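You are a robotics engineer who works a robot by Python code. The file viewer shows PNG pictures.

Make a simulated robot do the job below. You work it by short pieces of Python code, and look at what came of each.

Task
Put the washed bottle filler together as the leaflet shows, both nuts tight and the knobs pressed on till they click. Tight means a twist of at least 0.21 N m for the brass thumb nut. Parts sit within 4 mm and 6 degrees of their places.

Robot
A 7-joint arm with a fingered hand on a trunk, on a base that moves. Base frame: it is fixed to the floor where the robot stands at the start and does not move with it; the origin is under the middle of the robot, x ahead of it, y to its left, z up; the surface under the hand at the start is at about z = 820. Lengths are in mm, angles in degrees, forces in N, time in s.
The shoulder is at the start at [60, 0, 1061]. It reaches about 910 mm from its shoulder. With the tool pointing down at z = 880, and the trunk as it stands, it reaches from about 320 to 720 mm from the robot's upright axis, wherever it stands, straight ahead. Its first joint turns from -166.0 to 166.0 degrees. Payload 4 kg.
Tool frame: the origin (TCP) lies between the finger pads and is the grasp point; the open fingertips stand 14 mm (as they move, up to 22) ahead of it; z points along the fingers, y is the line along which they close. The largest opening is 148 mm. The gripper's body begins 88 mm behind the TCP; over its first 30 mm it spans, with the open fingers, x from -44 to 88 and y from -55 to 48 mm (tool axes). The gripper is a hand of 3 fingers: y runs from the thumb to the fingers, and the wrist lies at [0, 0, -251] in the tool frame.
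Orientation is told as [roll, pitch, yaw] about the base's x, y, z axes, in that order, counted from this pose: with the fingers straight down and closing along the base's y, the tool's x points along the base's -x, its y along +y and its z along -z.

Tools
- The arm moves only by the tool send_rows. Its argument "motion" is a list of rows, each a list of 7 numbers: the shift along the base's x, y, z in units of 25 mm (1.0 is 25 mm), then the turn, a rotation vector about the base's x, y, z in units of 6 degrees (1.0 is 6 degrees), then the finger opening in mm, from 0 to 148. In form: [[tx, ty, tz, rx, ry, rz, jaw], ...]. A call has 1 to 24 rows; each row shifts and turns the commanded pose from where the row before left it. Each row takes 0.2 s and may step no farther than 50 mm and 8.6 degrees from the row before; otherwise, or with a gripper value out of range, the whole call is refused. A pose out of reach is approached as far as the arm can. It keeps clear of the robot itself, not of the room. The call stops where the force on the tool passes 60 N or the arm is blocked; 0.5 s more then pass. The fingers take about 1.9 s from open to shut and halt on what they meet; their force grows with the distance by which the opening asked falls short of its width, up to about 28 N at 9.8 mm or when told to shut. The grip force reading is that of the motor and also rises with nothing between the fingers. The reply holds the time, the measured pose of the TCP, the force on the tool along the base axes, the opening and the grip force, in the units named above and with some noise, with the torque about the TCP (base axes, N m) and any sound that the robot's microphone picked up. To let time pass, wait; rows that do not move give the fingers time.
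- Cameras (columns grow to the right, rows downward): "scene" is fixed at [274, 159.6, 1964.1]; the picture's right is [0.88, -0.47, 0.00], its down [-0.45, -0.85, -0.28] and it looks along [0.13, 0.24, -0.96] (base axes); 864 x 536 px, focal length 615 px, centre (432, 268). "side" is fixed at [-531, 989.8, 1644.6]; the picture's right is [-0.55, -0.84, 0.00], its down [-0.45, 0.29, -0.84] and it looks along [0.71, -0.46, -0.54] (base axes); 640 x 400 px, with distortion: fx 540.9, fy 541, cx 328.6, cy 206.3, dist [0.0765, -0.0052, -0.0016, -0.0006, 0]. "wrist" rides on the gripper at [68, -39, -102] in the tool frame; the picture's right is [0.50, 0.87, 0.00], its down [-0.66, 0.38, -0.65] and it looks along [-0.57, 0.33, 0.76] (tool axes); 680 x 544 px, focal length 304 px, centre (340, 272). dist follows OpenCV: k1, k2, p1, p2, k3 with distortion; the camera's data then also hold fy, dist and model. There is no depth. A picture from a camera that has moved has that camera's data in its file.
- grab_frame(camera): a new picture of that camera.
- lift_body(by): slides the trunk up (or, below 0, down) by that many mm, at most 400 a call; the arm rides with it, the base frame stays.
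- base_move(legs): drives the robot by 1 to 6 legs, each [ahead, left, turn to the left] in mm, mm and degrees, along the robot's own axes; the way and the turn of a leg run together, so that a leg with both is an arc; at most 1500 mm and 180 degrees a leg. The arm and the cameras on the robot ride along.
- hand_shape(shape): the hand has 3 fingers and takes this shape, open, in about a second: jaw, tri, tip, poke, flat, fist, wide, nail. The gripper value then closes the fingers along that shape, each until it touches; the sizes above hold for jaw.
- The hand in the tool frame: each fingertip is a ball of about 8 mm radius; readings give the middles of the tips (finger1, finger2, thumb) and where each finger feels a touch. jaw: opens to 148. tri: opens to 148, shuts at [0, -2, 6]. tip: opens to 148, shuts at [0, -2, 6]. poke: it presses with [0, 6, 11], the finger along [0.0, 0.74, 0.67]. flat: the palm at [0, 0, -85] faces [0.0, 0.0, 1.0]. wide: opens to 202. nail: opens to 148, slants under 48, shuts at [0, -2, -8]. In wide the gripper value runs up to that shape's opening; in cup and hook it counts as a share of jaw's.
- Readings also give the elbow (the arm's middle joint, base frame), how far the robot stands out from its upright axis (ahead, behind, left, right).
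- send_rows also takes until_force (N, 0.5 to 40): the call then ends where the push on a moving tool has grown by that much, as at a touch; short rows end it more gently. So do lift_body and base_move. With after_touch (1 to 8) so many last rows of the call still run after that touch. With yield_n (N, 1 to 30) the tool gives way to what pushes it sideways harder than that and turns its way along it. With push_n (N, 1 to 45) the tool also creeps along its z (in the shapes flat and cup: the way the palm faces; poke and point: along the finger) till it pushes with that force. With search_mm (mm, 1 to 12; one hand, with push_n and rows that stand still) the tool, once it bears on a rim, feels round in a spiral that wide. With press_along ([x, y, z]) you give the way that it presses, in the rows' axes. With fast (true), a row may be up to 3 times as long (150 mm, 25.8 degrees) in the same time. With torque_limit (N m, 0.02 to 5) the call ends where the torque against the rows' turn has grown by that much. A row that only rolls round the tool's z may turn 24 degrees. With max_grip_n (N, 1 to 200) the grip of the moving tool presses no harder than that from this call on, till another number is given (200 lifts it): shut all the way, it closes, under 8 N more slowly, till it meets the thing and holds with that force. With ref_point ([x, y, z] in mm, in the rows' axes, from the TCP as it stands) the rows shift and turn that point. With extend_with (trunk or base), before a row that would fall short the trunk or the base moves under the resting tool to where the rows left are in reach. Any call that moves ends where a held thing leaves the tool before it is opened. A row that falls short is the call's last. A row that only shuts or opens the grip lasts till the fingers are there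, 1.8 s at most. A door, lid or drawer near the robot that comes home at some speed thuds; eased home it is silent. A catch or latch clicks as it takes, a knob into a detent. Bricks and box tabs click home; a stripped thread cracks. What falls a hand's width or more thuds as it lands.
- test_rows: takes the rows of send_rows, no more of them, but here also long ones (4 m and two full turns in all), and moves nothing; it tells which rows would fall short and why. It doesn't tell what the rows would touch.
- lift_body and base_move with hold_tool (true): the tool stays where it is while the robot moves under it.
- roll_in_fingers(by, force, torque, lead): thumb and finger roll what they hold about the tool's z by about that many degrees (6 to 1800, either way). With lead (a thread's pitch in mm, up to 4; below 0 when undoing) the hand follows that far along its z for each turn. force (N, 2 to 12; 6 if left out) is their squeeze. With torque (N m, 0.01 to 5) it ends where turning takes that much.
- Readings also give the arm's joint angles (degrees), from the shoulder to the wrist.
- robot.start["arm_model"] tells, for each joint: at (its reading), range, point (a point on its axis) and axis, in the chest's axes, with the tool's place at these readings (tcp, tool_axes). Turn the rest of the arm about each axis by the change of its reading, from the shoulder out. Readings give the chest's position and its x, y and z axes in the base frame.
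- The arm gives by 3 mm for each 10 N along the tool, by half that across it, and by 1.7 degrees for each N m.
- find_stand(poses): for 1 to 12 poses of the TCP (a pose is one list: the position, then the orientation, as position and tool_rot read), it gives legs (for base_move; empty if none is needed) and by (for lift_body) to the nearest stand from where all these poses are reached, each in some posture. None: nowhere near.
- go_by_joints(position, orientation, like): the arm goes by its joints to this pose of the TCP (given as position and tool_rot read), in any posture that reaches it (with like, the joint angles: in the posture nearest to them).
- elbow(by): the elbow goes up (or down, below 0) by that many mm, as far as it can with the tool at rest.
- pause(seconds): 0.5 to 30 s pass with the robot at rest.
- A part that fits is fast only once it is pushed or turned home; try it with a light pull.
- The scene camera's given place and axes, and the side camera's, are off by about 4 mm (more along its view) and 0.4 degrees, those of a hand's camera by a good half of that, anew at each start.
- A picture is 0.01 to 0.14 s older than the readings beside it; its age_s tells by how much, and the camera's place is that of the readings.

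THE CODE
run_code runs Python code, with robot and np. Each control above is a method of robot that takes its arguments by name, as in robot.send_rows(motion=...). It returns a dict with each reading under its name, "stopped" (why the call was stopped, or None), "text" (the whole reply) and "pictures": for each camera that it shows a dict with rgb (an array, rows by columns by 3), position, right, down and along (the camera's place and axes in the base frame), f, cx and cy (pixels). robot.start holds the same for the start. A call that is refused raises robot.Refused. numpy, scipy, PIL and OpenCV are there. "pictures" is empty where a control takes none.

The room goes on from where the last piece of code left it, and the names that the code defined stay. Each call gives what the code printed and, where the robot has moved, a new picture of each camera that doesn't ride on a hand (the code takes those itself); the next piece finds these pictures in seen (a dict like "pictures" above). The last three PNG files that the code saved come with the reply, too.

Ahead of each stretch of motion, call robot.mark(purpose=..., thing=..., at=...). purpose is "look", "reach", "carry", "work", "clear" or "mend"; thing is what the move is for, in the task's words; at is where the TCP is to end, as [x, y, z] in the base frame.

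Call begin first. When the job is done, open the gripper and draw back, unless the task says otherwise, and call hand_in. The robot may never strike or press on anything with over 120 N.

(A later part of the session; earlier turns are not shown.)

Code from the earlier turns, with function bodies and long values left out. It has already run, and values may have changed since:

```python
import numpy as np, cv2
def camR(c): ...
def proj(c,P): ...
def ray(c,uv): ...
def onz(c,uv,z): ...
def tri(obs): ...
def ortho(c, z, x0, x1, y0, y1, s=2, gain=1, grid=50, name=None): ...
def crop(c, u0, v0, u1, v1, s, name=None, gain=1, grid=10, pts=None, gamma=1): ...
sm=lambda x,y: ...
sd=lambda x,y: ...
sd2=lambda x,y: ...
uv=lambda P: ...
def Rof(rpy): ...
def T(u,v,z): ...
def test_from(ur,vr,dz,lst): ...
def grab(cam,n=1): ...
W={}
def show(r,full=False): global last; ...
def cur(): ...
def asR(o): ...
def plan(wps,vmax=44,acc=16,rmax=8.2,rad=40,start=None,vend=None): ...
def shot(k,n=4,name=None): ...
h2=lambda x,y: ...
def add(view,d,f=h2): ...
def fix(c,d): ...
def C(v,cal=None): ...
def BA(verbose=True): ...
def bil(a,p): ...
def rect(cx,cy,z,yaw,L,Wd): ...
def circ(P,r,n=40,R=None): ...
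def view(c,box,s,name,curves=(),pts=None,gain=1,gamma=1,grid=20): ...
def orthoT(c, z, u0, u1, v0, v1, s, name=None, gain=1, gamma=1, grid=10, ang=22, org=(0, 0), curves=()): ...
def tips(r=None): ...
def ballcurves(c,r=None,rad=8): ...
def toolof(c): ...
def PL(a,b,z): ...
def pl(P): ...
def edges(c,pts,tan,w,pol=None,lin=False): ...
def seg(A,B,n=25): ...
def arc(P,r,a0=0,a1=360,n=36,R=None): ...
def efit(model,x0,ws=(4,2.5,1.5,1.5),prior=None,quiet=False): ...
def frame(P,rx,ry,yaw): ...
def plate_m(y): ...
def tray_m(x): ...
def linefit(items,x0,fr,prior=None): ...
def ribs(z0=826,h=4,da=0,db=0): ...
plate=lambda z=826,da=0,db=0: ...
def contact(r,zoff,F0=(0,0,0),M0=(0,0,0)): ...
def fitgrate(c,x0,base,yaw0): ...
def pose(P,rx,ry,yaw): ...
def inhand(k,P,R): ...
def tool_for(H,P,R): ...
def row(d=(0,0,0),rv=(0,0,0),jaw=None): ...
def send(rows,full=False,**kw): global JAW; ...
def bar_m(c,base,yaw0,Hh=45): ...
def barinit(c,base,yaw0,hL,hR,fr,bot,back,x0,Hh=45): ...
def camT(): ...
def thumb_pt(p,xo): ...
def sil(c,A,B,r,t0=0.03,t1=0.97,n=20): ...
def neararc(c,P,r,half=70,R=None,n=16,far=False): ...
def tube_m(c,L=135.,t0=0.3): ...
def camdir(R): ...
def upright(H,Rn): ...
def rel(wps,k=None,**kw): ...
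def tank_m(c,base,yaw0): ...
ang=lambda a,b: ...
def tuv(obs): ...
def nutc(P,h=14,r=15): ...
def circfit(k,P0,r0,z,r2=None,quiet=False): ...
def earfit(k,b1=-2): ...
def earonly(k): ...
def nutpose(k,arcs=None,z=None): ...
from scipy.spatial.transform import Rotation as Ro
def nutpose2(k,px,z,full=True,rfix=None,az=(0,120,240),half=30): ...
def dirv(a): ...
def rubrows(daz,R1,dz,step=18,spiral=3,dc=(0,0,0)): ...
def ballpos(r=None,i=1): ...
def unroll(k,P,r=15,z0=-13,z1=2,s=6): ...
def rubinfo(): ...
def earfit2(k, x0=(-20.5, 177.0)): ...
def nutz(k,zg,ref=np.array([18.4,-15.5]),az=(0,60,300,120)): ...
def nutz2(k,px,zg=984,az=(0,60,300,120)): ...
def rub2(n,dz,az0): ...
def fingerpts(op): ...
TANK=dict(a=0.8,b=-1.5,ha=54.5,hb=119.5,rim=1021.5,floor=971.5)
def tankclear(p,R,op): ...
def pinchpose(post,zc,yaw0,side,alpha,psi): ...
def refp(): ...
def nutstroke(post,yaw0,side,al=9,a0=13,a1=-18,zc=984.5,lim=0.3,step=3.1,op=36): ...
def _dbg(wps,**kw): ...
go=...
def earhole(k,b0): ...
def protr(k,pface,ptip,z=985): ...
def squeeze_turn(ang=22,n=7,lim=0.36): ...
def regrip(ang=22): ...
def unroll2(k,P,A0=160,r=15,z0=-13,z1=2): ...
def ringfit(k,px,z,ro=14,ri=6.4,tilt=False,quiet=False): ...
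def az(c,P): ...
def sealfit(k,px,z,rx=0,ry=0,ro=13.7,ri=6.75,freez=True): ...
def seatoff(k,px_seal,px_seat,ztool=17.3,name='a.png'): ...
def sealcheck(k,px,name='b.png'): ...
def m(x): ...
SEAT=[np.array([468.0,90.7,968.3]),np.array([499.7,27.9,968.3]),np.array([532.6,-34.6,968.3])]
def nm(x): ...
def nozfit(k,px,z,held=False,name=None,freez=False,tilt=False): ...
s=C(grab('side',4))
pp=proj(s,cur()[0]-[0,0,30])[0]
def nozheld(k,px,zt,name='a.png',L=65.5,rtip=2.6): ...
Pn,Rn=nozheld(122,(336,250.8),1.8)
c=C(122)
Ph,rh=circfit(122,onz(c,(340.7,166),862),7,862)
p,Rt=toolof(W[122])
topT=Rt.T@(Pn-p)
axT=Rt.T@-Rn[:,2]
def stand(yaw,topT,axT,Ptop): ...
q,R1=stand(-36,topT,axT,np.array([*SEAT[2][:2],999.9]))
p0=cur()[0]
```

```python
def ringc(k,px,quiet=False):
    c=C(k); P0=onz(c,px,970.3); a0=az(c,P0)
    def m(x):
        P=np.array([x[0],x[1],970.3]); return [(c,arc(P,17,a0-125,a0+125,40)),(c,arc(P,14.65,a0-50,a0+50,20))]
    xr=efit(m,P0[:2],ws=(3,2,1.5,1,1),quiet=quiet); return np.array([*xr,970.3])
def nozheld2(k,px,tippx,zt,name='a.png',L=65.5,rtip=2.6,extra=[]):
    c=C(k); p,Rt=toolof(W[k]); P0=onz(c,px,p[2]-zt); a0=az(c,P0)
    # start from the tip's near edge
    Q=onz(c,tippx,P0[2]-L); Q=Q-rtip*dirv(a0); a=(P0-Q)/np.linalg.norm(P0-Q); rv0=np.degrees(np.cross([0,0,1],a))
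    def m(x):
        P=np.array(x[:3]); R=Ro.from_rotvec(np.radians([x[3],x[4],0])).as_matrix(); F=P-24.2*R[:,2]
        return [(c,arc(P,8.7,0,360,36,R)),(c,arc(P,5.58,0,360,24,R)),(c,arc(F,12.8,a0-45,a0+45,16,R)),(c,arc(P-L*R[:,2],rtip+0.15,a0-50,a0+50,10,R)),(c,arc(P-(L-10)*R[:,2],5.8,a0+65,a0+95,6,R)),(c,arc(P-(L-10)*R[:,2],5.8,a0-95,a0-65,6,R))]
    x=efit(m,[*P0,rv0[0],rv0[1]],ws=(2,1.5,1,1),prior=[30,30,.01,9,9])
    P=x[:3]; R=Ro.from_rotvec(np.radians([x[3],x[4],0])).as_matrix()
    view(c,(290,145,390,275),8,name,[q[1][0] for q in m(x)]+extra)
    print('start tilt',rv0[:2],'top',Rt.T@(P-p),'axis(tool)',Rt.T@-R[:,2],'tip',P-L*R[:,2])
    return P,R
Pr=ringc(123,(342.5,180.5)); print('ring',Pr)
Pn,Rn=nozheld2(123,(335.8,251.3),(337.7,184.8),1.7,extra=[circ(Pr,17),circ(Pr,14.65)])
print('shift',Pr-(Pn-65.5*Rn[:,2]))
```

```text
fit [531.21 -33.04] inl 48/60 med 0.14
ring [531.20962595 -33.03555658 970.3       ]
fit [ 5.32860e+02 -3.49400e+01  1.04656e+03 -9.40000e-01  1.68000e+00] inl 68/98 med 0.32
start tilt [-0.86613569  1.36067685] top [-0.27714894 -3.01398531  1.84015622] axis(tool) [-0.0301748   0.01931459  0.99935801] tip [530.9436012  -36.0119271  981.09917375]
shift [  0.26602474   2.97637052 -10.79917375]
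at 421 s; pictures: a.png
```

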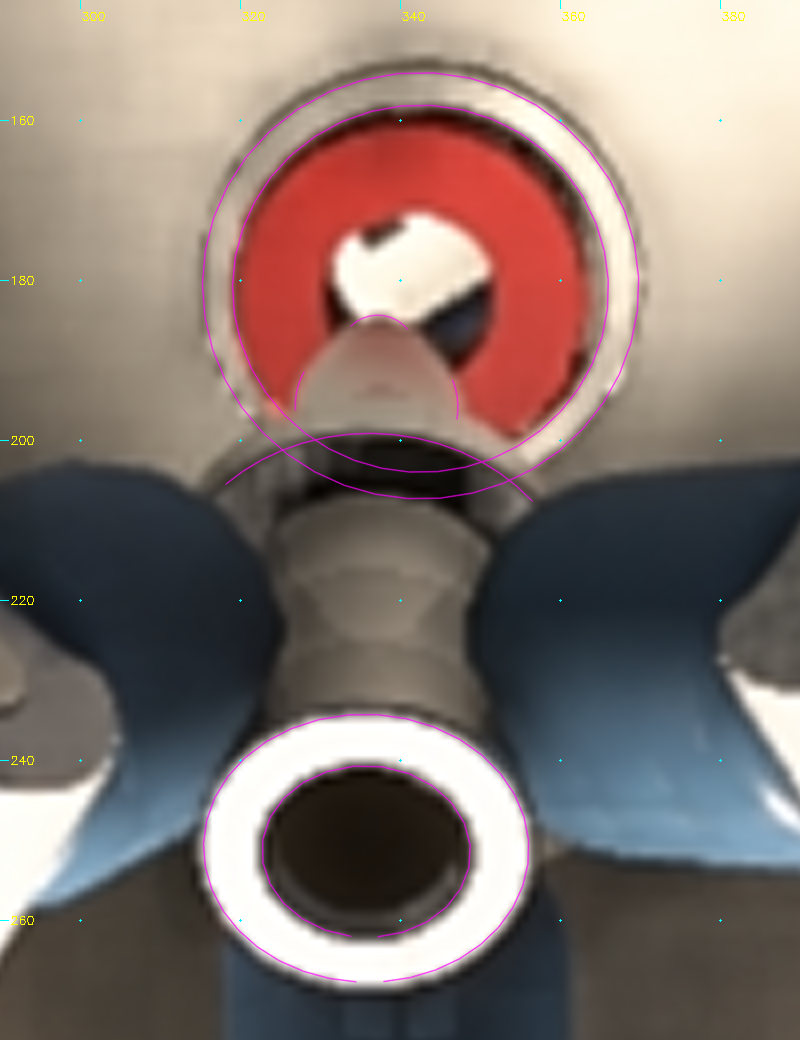

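```python
def align(k,Pn,Rn,Pt,L,frac=1.0):
    """shift and turn (deg) of the TCP that makes the part upright with its axis over Pt, at the same height"""
    p,Rt=toolof(W[k]); a=Rn[:,2]; rv=np.cross(a,[0,0,1])*frac; Rr=Ro.from_rotvec(rv).as_matrix()
    tip=Pn-L*a; tip2=p+Rr@(tip-p); d=Pt-tip2; d[2]=0
    return d,np.degrees(rv)
d,rv=align(123,Pn,Rn,Pr,65.5,0.9); print(d,rv)
r=send([row(d*0.6+[0,0,-2],rv*0.6),row(d*0.4+[0,0,-4],rv*0.4),row((0,0,-5)),row((0,0,-5)),row((0,0,-5)),row((0,0,-5)),row((0,0,-5)),row((0,0,-5)),row((0,0,-5)),row((0,0,-3)),row((0,0,-2)),row((0,0,-2)),row((0,0,-2)),row((0,0,-2))],until_force=5,full=True)
shot(124); crop(C(124),270,150,410,290,7,'b.png',grid=10)
```

```text
[-1.50574058  1.9828941   0.        ] [ 0.84672829 -1.51005478  0.        ]
t: 424.7
position: [533.6, -30.7, 999.8]
tool_rot: [-0.9, 1.6, -35.7]
ft_force: [-0.4, 0.1, 0.0]
torque: [0.01, 0.01, 0.0]
grip_width: 17.7
grasp_force: 27.4
shape: tip
fingertips: [[11.4, 5.9, 5.8], [-10.0, 3.4, 5.6], [0.0, -16.3, 3.6]]
touch: [[7.9, 1.5, 4.7], [-6.8, 0.3, 5.1], [0.7, -11.5, 3.6]]
joint angles: [45.5, 38.5, -0.8, 83.0, -0.1, 60.2, -78.6]
elbow: [275.3, 90.7, 1387.7]
joints allow a turn about the tool's z of: [290.0, -130.0]
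trunk travel left (down, up): [-582.0, 8.0]
robot x, y, heading: [1.7, 164.7, 21.7]
stands out: [485.0, 334.0, 341.0, 439.0]
chest position: [0.8, 163.3, 1146.5]
chest axes: [[0.9281, 0.3723, 0.0], [-0.3723, 0.9281, 0.0001], [0.0001, 0.0, 1.0]]
stopped in row 14: the force on the tool changed by as much as was asked; the commanded pose now lies on the row's line, as far along as the tool got
at 425 s; pictures: scene, side, b.png
```

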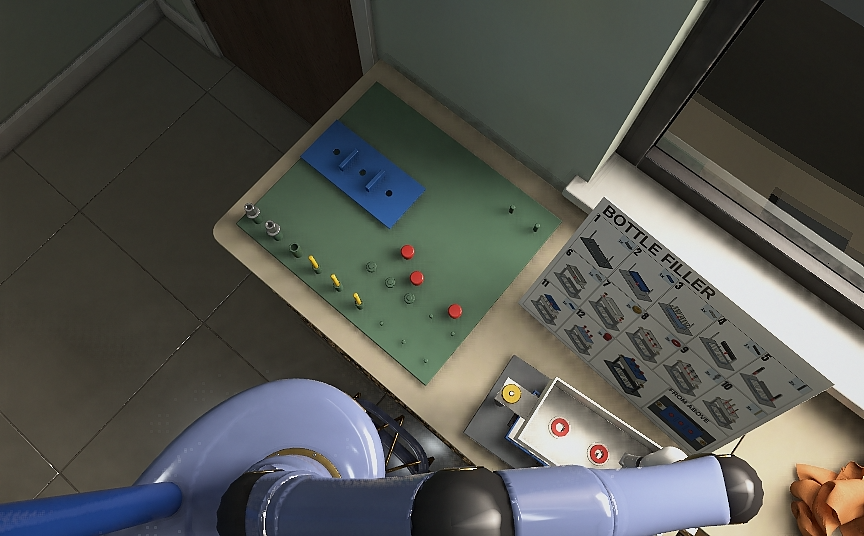

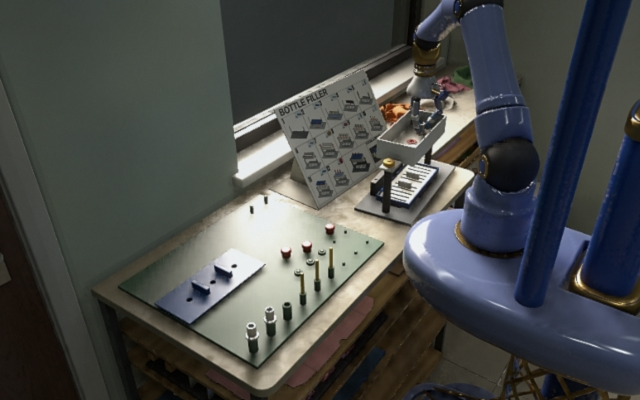

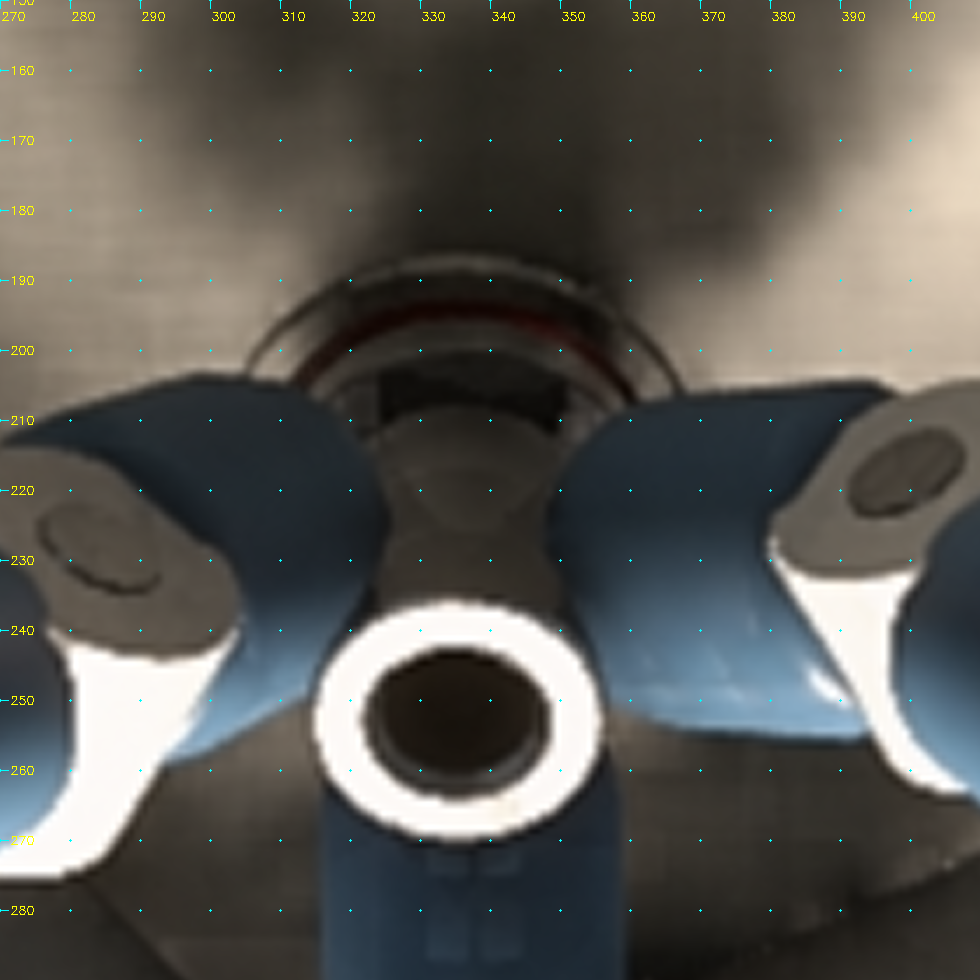

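```python
p0=cur()[0]
robot.mark(purpose='clear',thing='steel nozzle',at=[float(p0[0]),float(p0[1]),1040])
r=send([row(jaw=28)])
shot(125); c=C(125); Pr=ringc(125,(336,218)); Pq,Rq=nozfit(125,(335.5,253),999.0,name='a.png',freez=True,tilt=True); print(Pr,Pq,np.degrees(np.arccos(Rq[2,2])))
```

```text
t 426.0 stop None pos [534.5, -30.8, 999.9] uv [ 484.  -228.8  999.9] rot [-0.9, 1.6, -35.7] F [-0.3, 0.4, 0.0] M [-0.01, 0.02, 0.01] w 27.7 g 0.1
    {'mean force': [0.5, -0.11, 0.61], "joints allow a turn about the tool's z of": [290.0, -130.0]}
fit [529.92 -32.94] inl 24/60 med 0.35
fit [ 5.28980e+02 -3.39300e+01  1.00274e+03  1.20000e-01  8.80000e-01] inl 79/96 med 0.10
[529.92144952 -32.94491611 970.3       ] [ 528.978006    -33.9254375  1002.74072728] 0.8842731483596541
at 426 s; pictures: scene, side, a.png
```

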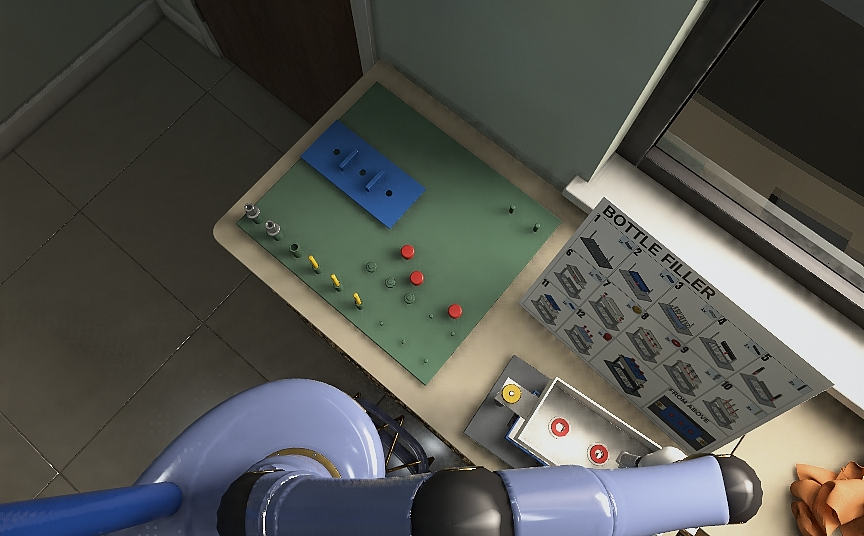

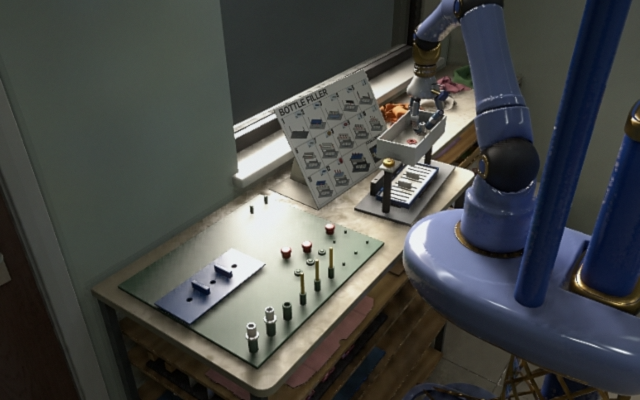

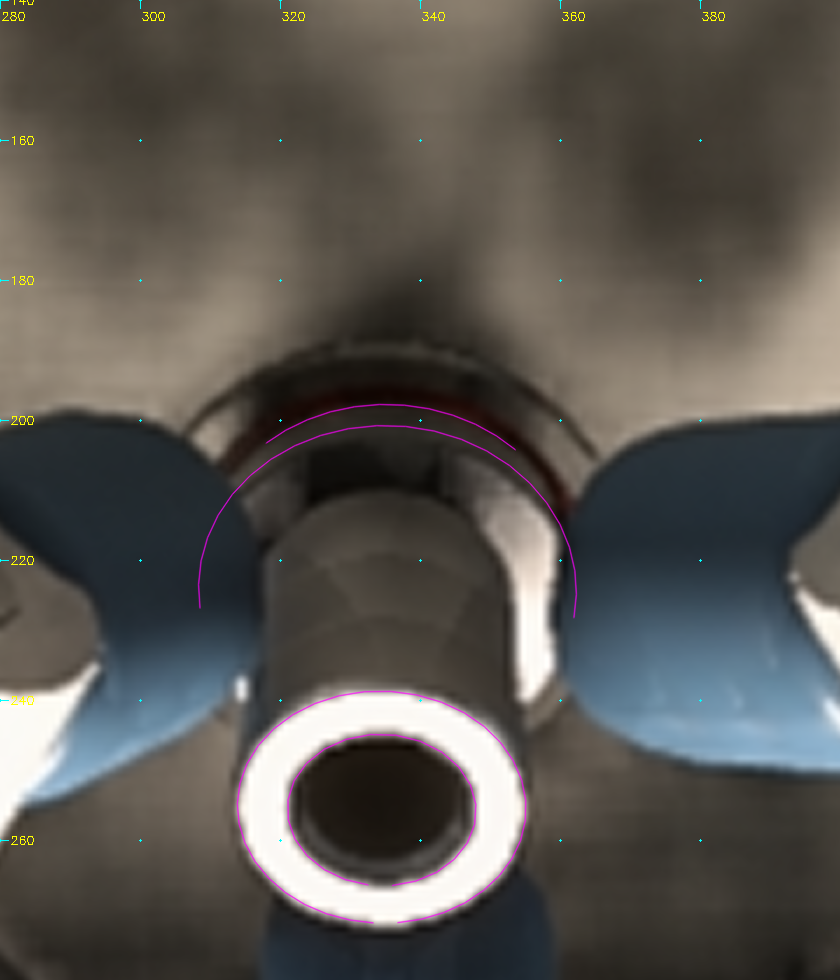

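```python
p0=cur()[0]; N2=T(429.1,526.9,890); GC=np.array([-0.1,-2.2,0]); R1=Rof([0,0,-33]); q=N2-R1@GC
robot.mark(purpose='reach',thing='steel nozzle',at=[float(q[0]),float(q[1]),891.0])
r=go([(np.array([p0[0],p0[1],1035]),cur()[1],28),(np.array([p0[0],p0[1],1074]),-35,29),(T(450,280,1055),-33,32),(q+[0,0,95],-33,32),(q+[0,0,24],-33,32)],rad=40)
shot(126); c=C(126); p,Rt=toolof(W[126]); px=proj(c,N2)[0]
Pq,Rq=nozfit(126,px,890,name='a.png'); print(uv(Pq),Rt.T@(Pq-p))
```

```text
t 431.6 stop None pos [201.6, 649.5, 913.2] uv [430.2 526.7 913.2] rot [-0.1, 0.0, -33.1] F [0.1, 0.1, -0.9] M [-0.01, -0.02, -0.04] w 31.7 g 0.0
    {"joints allow a turn about the tool's z of": [200.0, -230.0]}
fit [200.79 647.31 890.     0.    -0.  ] inl 71/96 med 0.18
[428.7 525.  890. ] [-1.23233939 -0.15051403 23.56768671]
at 432 s; pictures: scene, side, a.png
```

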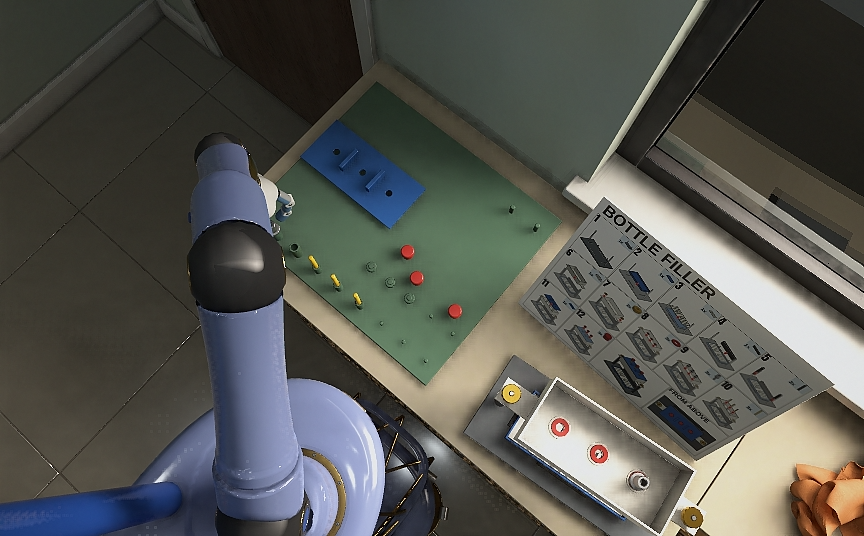

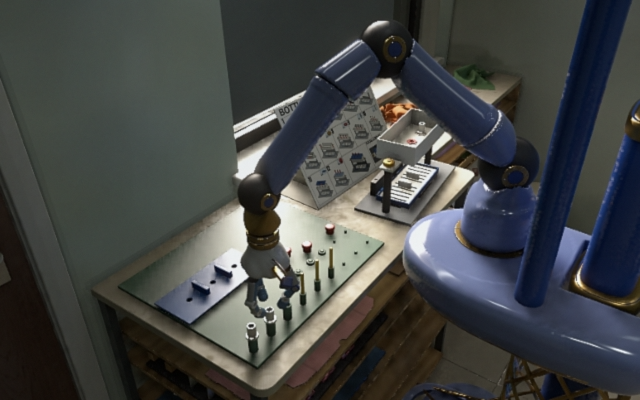

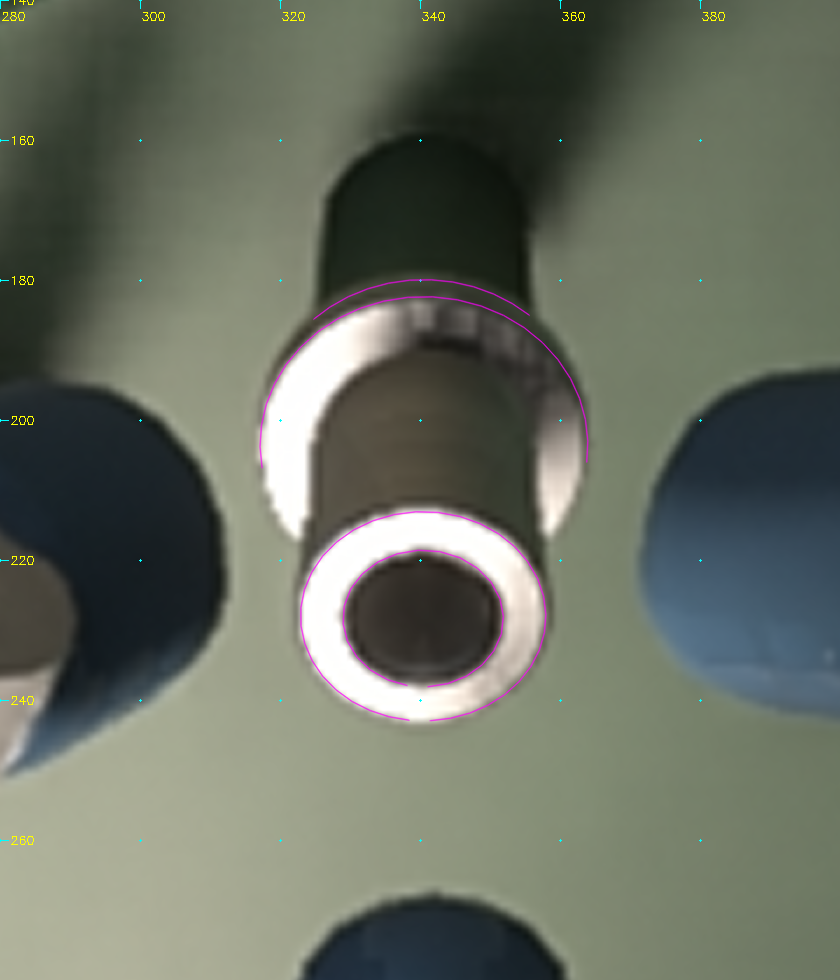

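```python
d=Pq-Rt@(GC+[0,0,1.0])-p; print(d)
r=send([row((d[0]*0.5,d[1]*0.5,d[2]*0.3),jaw=29),row((d[0]*0.5,d[1]*0.5,d[2]*0.4)),row((0,0,d[2]*0.3)),row(jaw=10)])
shot(127); c=C(127); p,Rt=toolof(W[127]); zt=p[2]-890; print('zt',zt,cur()[0][2]-890)
if 14.5<r['grip_width']<19 and r['grasp_force']>6:
    robot.mark(purpose='carry',thing='steel nozzle',at=[float(SEAT[1][0]),float(SEAT[1][1]),1000.0])
    r=send([row((0,0,6)),row((0,0,14)),row((0,0,20)),row((0,0,20)),row((0,0,12))])
shot(128); crop(C(128),270,140,410,290,7,'b.png',grid=10)
```

```text
[  2.0263987    1.03498691 -22.57444526]
t 433.8 stop None pos [201.5, 652.2, 891.3] uv [431.1 529.2 891.3] rot [-0.2, 0.0, -33.1] F [-1.0, -1.8, -0.5] M [-0.03, 0.03, 0.0] w 18.3 g 23.5
    {'touch': [[7.4, 4.8, 3.6], [-7.9, 4.7, 3.4], [-0.8, -10.6, 5.1]], "joints allow a turn about the tool's z of": [200.0, -230.0]}
zt -0.0658308818333353 1.2999999999999545
t 435.3 stop None pos [204.6, 651.9, 962.8] uv [433.9 527.8 962.8] rot [-0.1, 0.0, -33.1] F [-0.6, -0.1, -0.8] M [0.0, 0.0, 0.03] w 18.3 g 24.3
    {'touch': [[7.2, 4.9, 4.2], [-7.8, 4.3, 4.2], [0.6, -9.9, 4.7]], "joints allow a turn about the tool's z of": [200.0, -230.0]}
at 435 s; pictures: scene, side, b.png
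```

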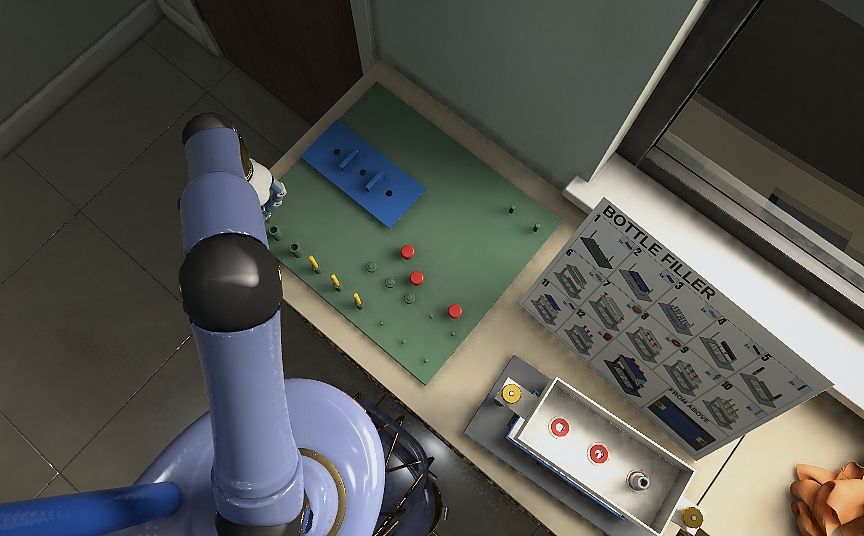

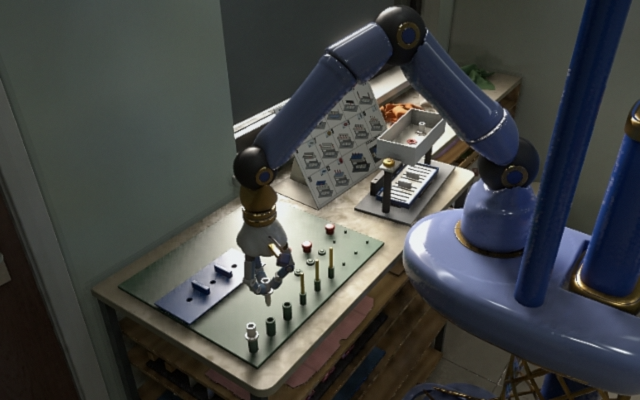

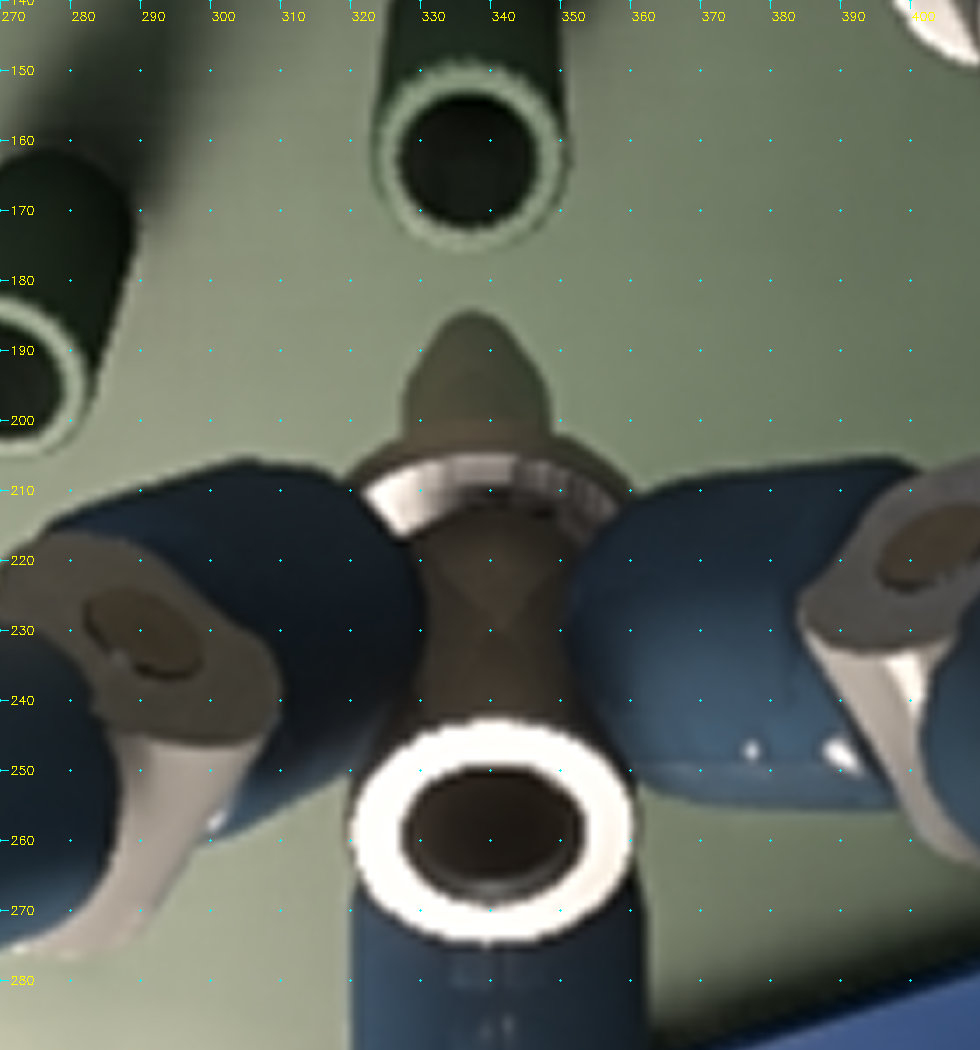

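```python
Pn,Rn=nozheld2(128,(340.5,259),(337.7,184.5),0.8)
p,Rt=toolof(W[128]); topT=Rt.T@(Pn-p); axT=Rt.T@-Rn[:,2]; print('tilt',np.degrees(np.arccos(axT[2])))
for yaw in (-43,-38,-33,-28,-23):
    q,R1=stand(yaw,topT,axT,np.array([*SEAT[1][:2],999.0])); print(yaw,q,[round(tankclear(q,R1,op),1) for op in (17,27)])
```

```text
fit [204.38 650.36 963.11  -1.53   1.53] inl 98/98 med 0.16
start tilt [-1.4851035   1.42371435] top [-2.21041225  0.39022716  0.79594892] axis(tool) [ 0.00716027 -0.03345228  0.99941467] tip [202.63092435 648.61896523 897.66119782]
tilt 1.9604712449566928
-43 [497.7953505   29.10679991 999.7666019 ] [np.float64(0.5), np.float64(-1.6)]
-38 [497.69741872  28.93620653 999.7666019 ] [np.float64(1.5), np.float64(-0.6)]
-33 [497.6147278   28.75772699 999.7666019 ] [np.float64(2.7), np.float64(0.7)]
-28 [497.54790706  28.57271964 999.7666019 ] [np.float64(4.2), np.float64(2.3)]
-23 [497.49746504  28.38259248 999.7666019 ] [np.float64(6.0), np.float64(4.2)]
at 435 s; pictures: a.png
```

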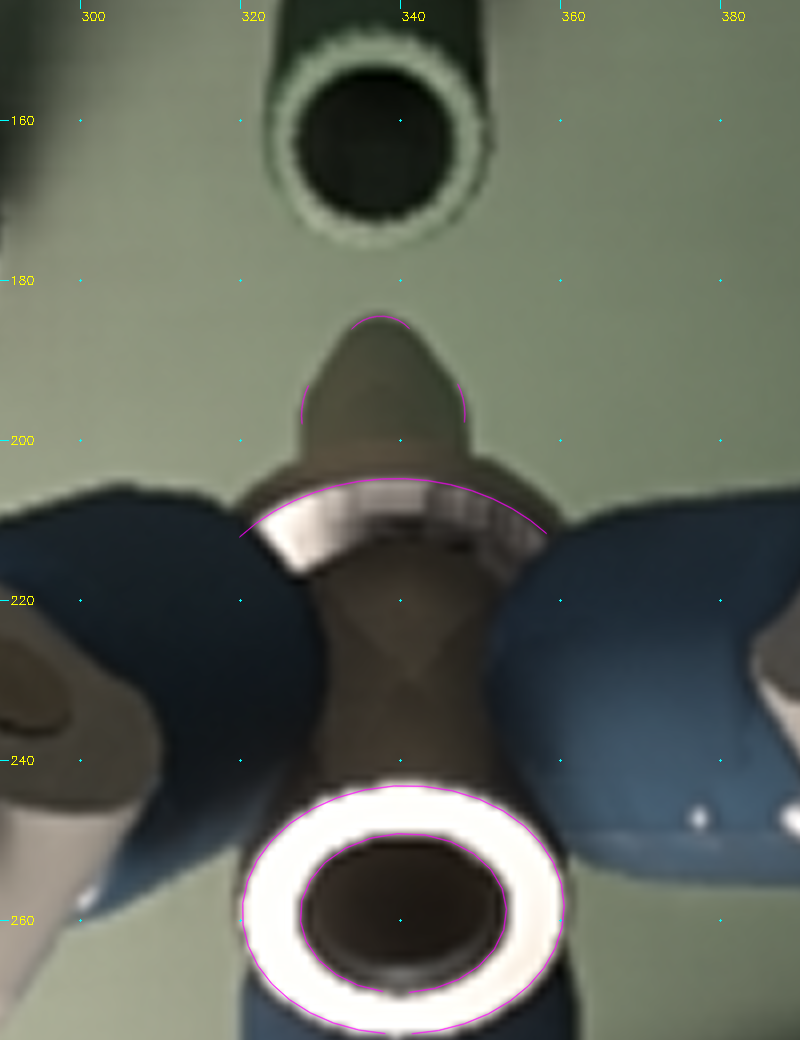

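```python
q,R1=stand(-29,topT,axT,np.array([*SEAT[1][:2],999.0]))
p0=cur()[0]
r=go([(p0+[0,0,45],-33),(T(450,240,1108),-31),(np.array([q[0],q[1],1112]),R1),(np.array([q[0],q[1],1046]),R1)],vmax=44,acc=14,rad=40)
shot(129); c=C(129); p,Rt=toolof(W[129])
Pr=ringc(129,proj(c,SEAT[1]+[0,0,2])[0]); print('ring',Pr)
Pn,Rn=nozheld2(129,(340.5,259),(337.7,184.5),0.8,extra=[circ(Pr,17),circ(Pr,14.65)])
d,rv=align(129,Pn,Rn,Pr,65.5,0.9); print(d,rv)
```

```text
t 440.0 stop None pos [497.1, 28.9, 1044.1] uv [ 471.7 -159.4 1044.1] rot [2.0, -0.3, -29.0] F [-0.2, 1.4, -1.0] M [0.0, -0.01, 0.03] w 18.9 g 24.6
    {'touch': [[7.0, 4.4, 4.2], [-9.0, 3.1, 3.9], [0.2, -8.2, 4.1]], "joints allow a turn about the tool's z of": [300.0, -140.0]}
fit [500.17  27.77] inl 56/60 med 0.13
ring [500.17156091  27.77299223 970.3       ]
fit [4.97100e+02 2.81100e+01 1.04464e+03 2.20000e-01 5.40000e-01] inl 76/98 med 0.29
start tilt [0.16699864 0.03317618] top [-2.51162995  0.99661012  0.84592991] axis(tool) [ 0.01558257 -0.03464241  0.99927828] tip [496.48013672  28.35604953 979.14353264]
[ 3.12726973 -0.35903903  0.        ] [-0.19363771 -0.48764584  0.        ]
at 440 s; pictures: scene, side, a.png
```

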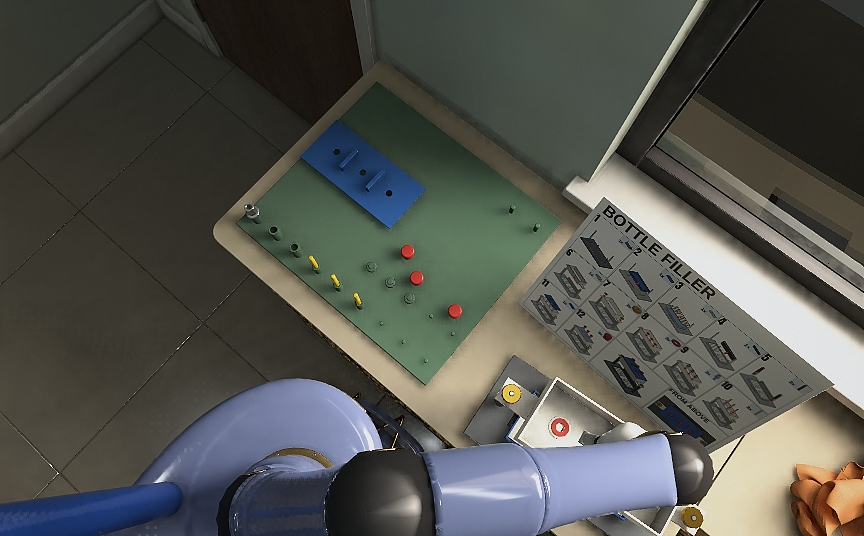

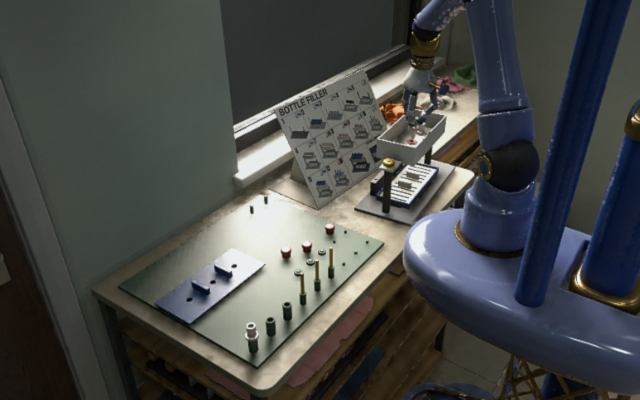

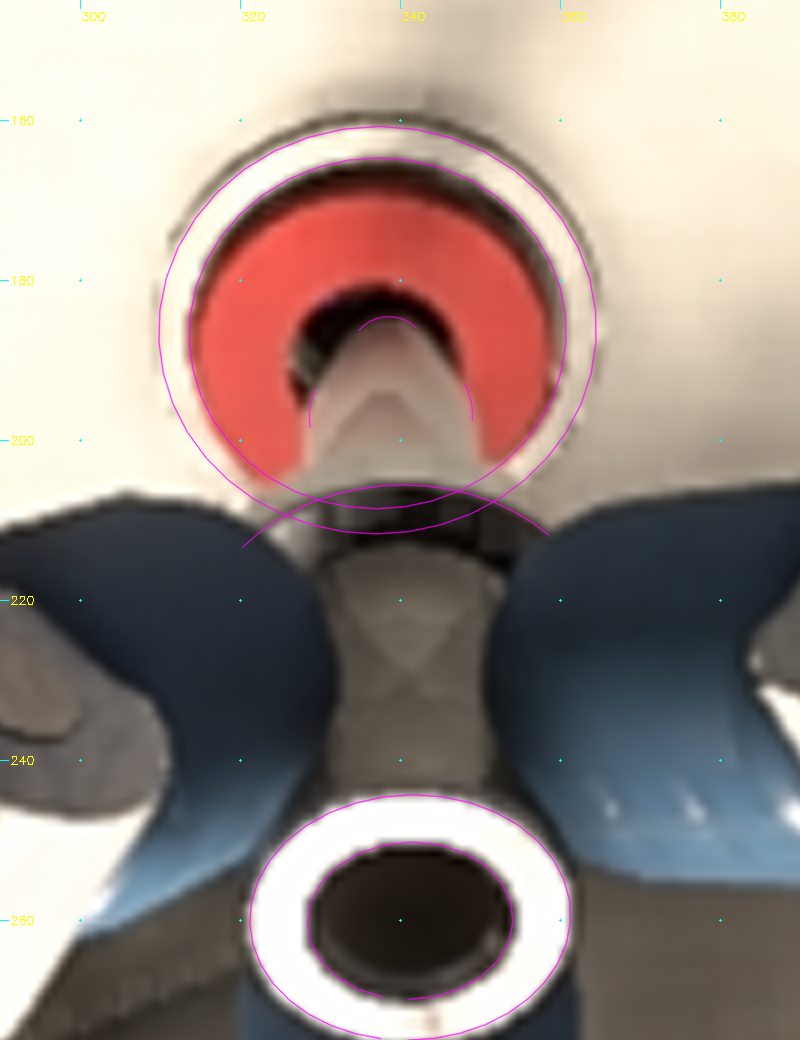

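```python
r=send([row(d*0.7+[0,0,-2],rv*0.6),row(d*0.3+[0,0,-4],rv*0.4),row((0,0,-5)),row((0,0,-5)),row((0,0,-5)),row((0,0,-5)),row((0,0,-5)),row((0,0,-5)),row((0,0,-5)),row((0,0,-3)),row((0,0,-2)),row((0,0,-2)),row((0,0,-2))],until_force=5)
print(r['position'])
if r['position'][2]<1001.5:
    p0=cur()[0]; robot.mark(purpose='clear',thing='steel nozzle',at=[float(p0[0]),float(p0[1]),1040])
    r=send([row(jaw=28)])
shot(130); crop(C(130),270,150,410,290,7,'b.png',grid=10,gamma=0.7)
```

```text
t 443.2 stop stopped in row 13: the force on the tool changed by as much as was asked; the commanded pose now lies on the row's line, as far along as the tool got pos [500.3, 29.8, 999.3] uv [ 475.  -159.8  999.3] rot [2.0, -0.8, -29.1] F [0.4, -0.4, 1.8] M [0.02, 0.02, 0.01] w 18.8 g 24.6
    {'touch': [[7.5, 4.6, 4.1], [-8.1, 6.2, 4.3], [0.6, -9.0, 3.9]], "joints allow a turn about the tool's z of": [300.0, -140.0], 'stopped in row 13': "the force on the tool changed by as much as was asked; the commanded pose now lies on the row's line, as far along as the tool got"}
[500.3, 29.8, 999.3]
t 444.5 stop None pos [500.3, 29.8, 999.0] uv [ 475.  -159.8  999. ] rot [2.0, -0.8, -29.1] F [-0.6, 0.3, -0.8] M [0.03, -0.02, -0.02] w 29.1 g 0.2
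    {'mean force': [0.15, 0.02, 0.73], "joints allow a turn about the tool's z of": [300.0, -140.0]}
at 444 s; pictures: scene, side, b.png
```

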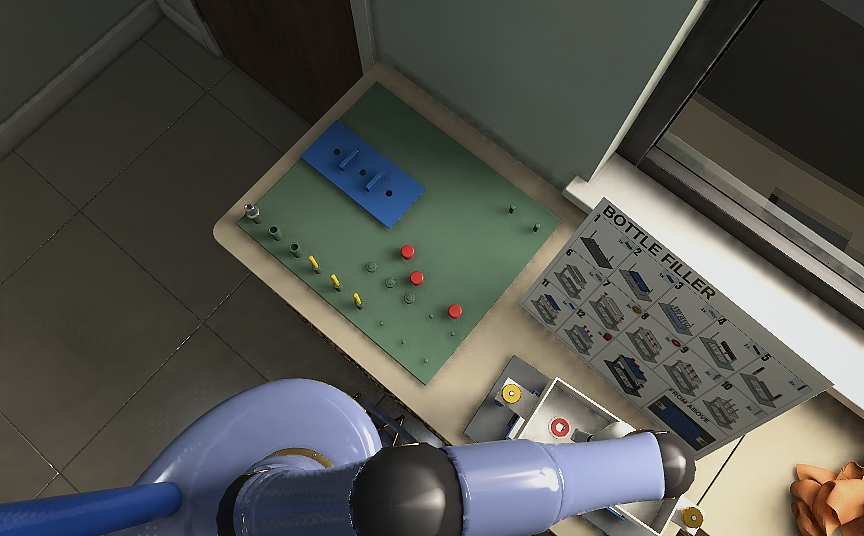

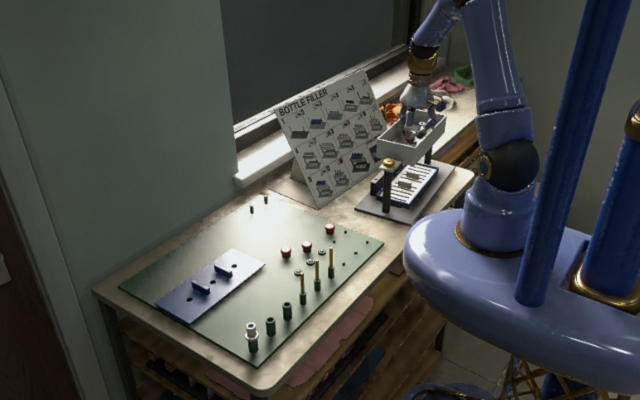

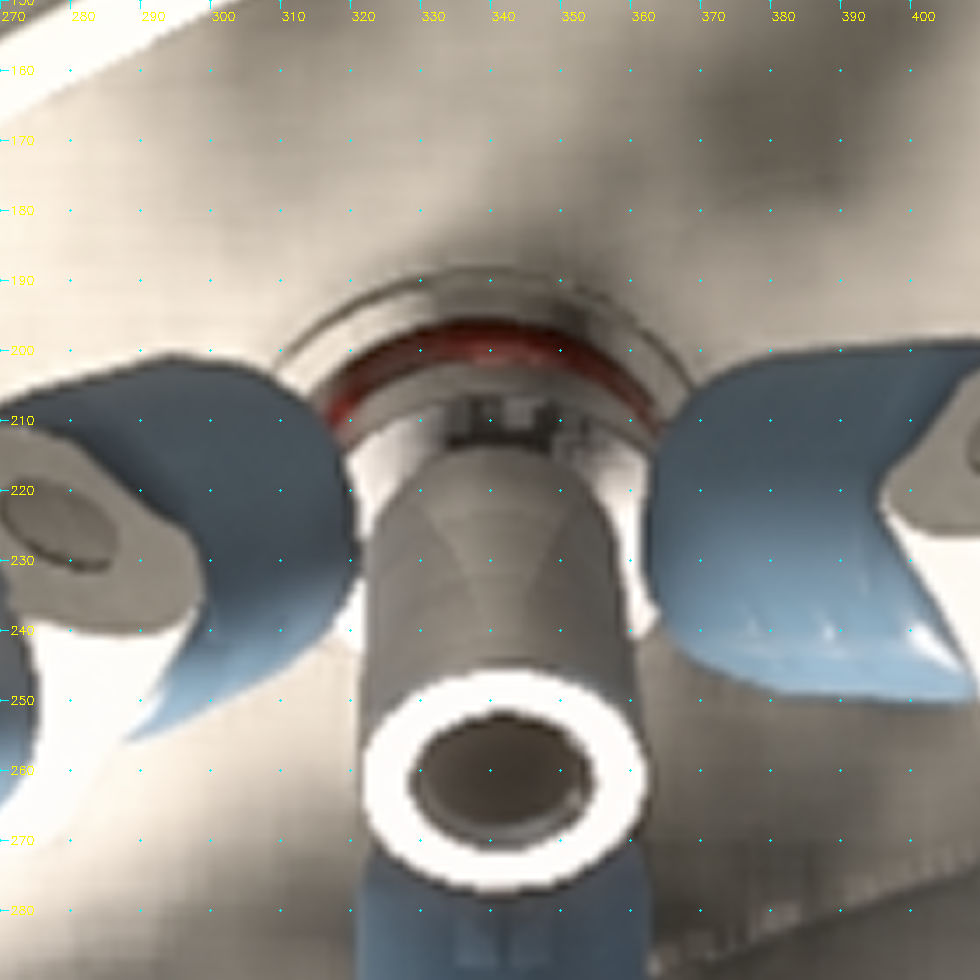

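```python
p0=cur()[0]; N1=T(429.3,580.4,890); GC=np.array([-1.5,0.3,0]); R1=Rof([0,0,27]); q=N1-R1@GC
robot.mark(purpose='reach',thing='steel nozzle',at=[float(q[0]),float(q[1]),891.0])
r=go([(np.array([p0[0],p0[1],1035]),cur()[1],28),(np.array([p0[0],p0[1],1074]),-28,29),(T(450,300,1055),5,32),(q+[0,0,95],27,32),(q+[0,0,24],27,32)],rad=40)
shot(131); c=C(131); p,Rt=toolof(W[131]); px=proj(c,N1)[0]
Pq,Rq=nozfit(131,px,890,name='a.png'); print(uv(Pq),Rt.T@(Pq-p))
```

```text
t 449.4 stop None pos [179.1, 698.7, 914.7] uv [427.8 580.7 914.7] rot [0.1, 0.1, 27.2] F [0.5, 0.2, -0.7] M [0.0, 0.02, -0.01] w 31.8 g 0.1
    {"joints allow a turn about the tool's z of": [250.0, -170.0]}
fit [181.32 699.9  890.     0.    -0.  ] inl 67/96 med 0.23
[430.3 581.  890. ] [-3.39865488  0.58421077 25.40625754]
at 449 s; pictures: scene, side, a.png
```

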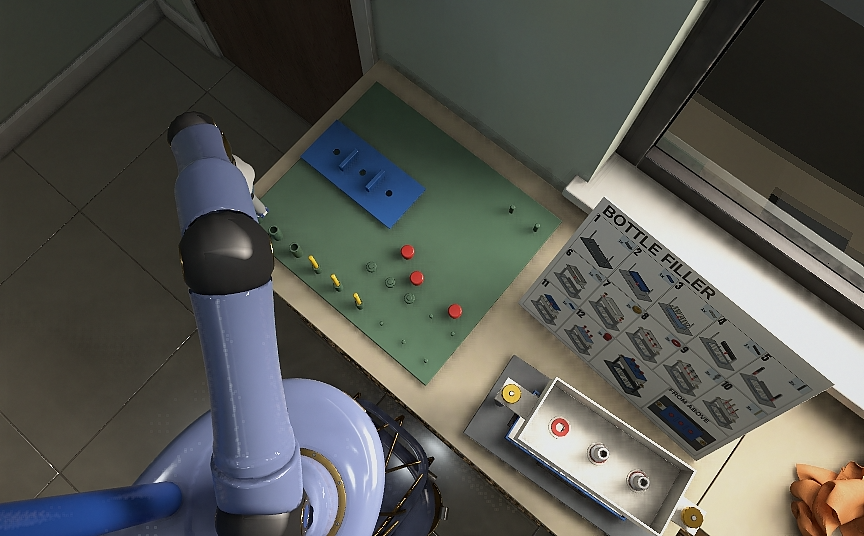

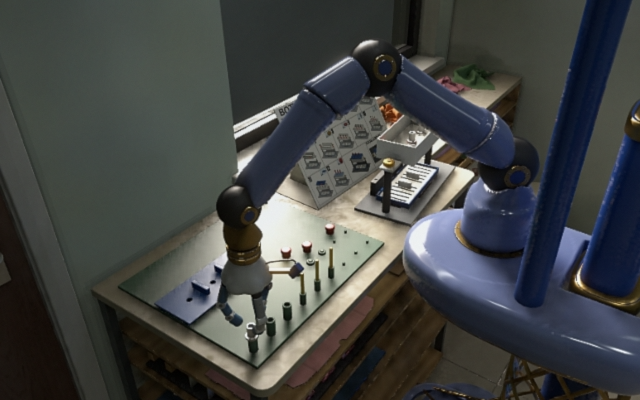

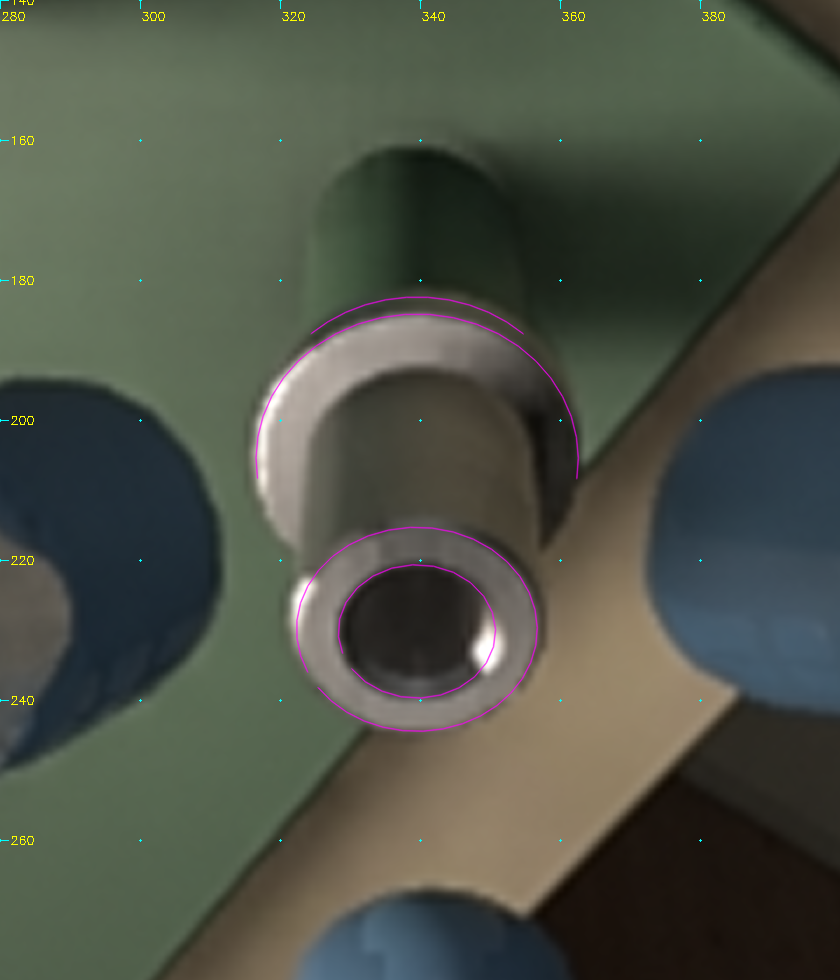

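```python
d=Pq-Rt@(GC+[0,0,1.0])-p; print(d)
r=send([row((d[0]*0.5,d[1]*0.5,d[2]*0.3),jaw=29),row((d[0]*0.5,d[1]*0.5,d[2]*0.4)),row((0,0,d[2]*0.3)),row(jaw=10)])
shot(132); c=C(132); p,Rt=toolof(W[132]); zt=p[2]-890; print('zt',zt,cur()[0][2]-890)
if 14.5<r['grip_width']<20 and r['grasp_force']>6:
    robot.mark(purpose='carry',thing='steel nozzle',at=[float(SEAT[0][0]),float(SEAT[0][1]),1000.0])
    r=send([row((0,0,6)),row((0,0,14)),row((0,0,20)),row((0,0,20)),row((0,0,12))])
shot(133); crop(C(133),270,140,410,290,7,'b.png',grid=10)
```

```text
[  1.53983549   1.13547412 -24.40677525]
t 451.7 stop None pos [181.9, 699.3, 890.5] uv [430.6 580.2 890.5] rot [0.2, 0.1, 27.2] F [0.1, -0.1, 0.3] M [-0.01, -0.02, -0.02] w 17.2 g 19.7
    {'touch': [[6.9, 5.3, 5.1], [-8.0, 3.6, 5.4], [0.2, -9.3, 4.6]], "joints allow a turn about the tool's z of": [250.0, -170.0]}
zt -0.1808343455660406 0.5
t 453.1 stop None pos [179.8, 697.3, 961.6] uv [427.9 579.2 961.6] rot [0.2, 0.1, 27.2] F [-0.9, -0.3, -1.3] M [0.02, -0.02, 0.04] w 17.2 g 19.9
    {'touch': [[8.3, 3.9, 4.8], [-7.6, 4.2, 5.4], [-0.4, -8.5, 3.8]], "joints allow a turn about the tool's z of": [250.0, -170.0]}
at 453 s; pictures: scene, side, b.png
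```

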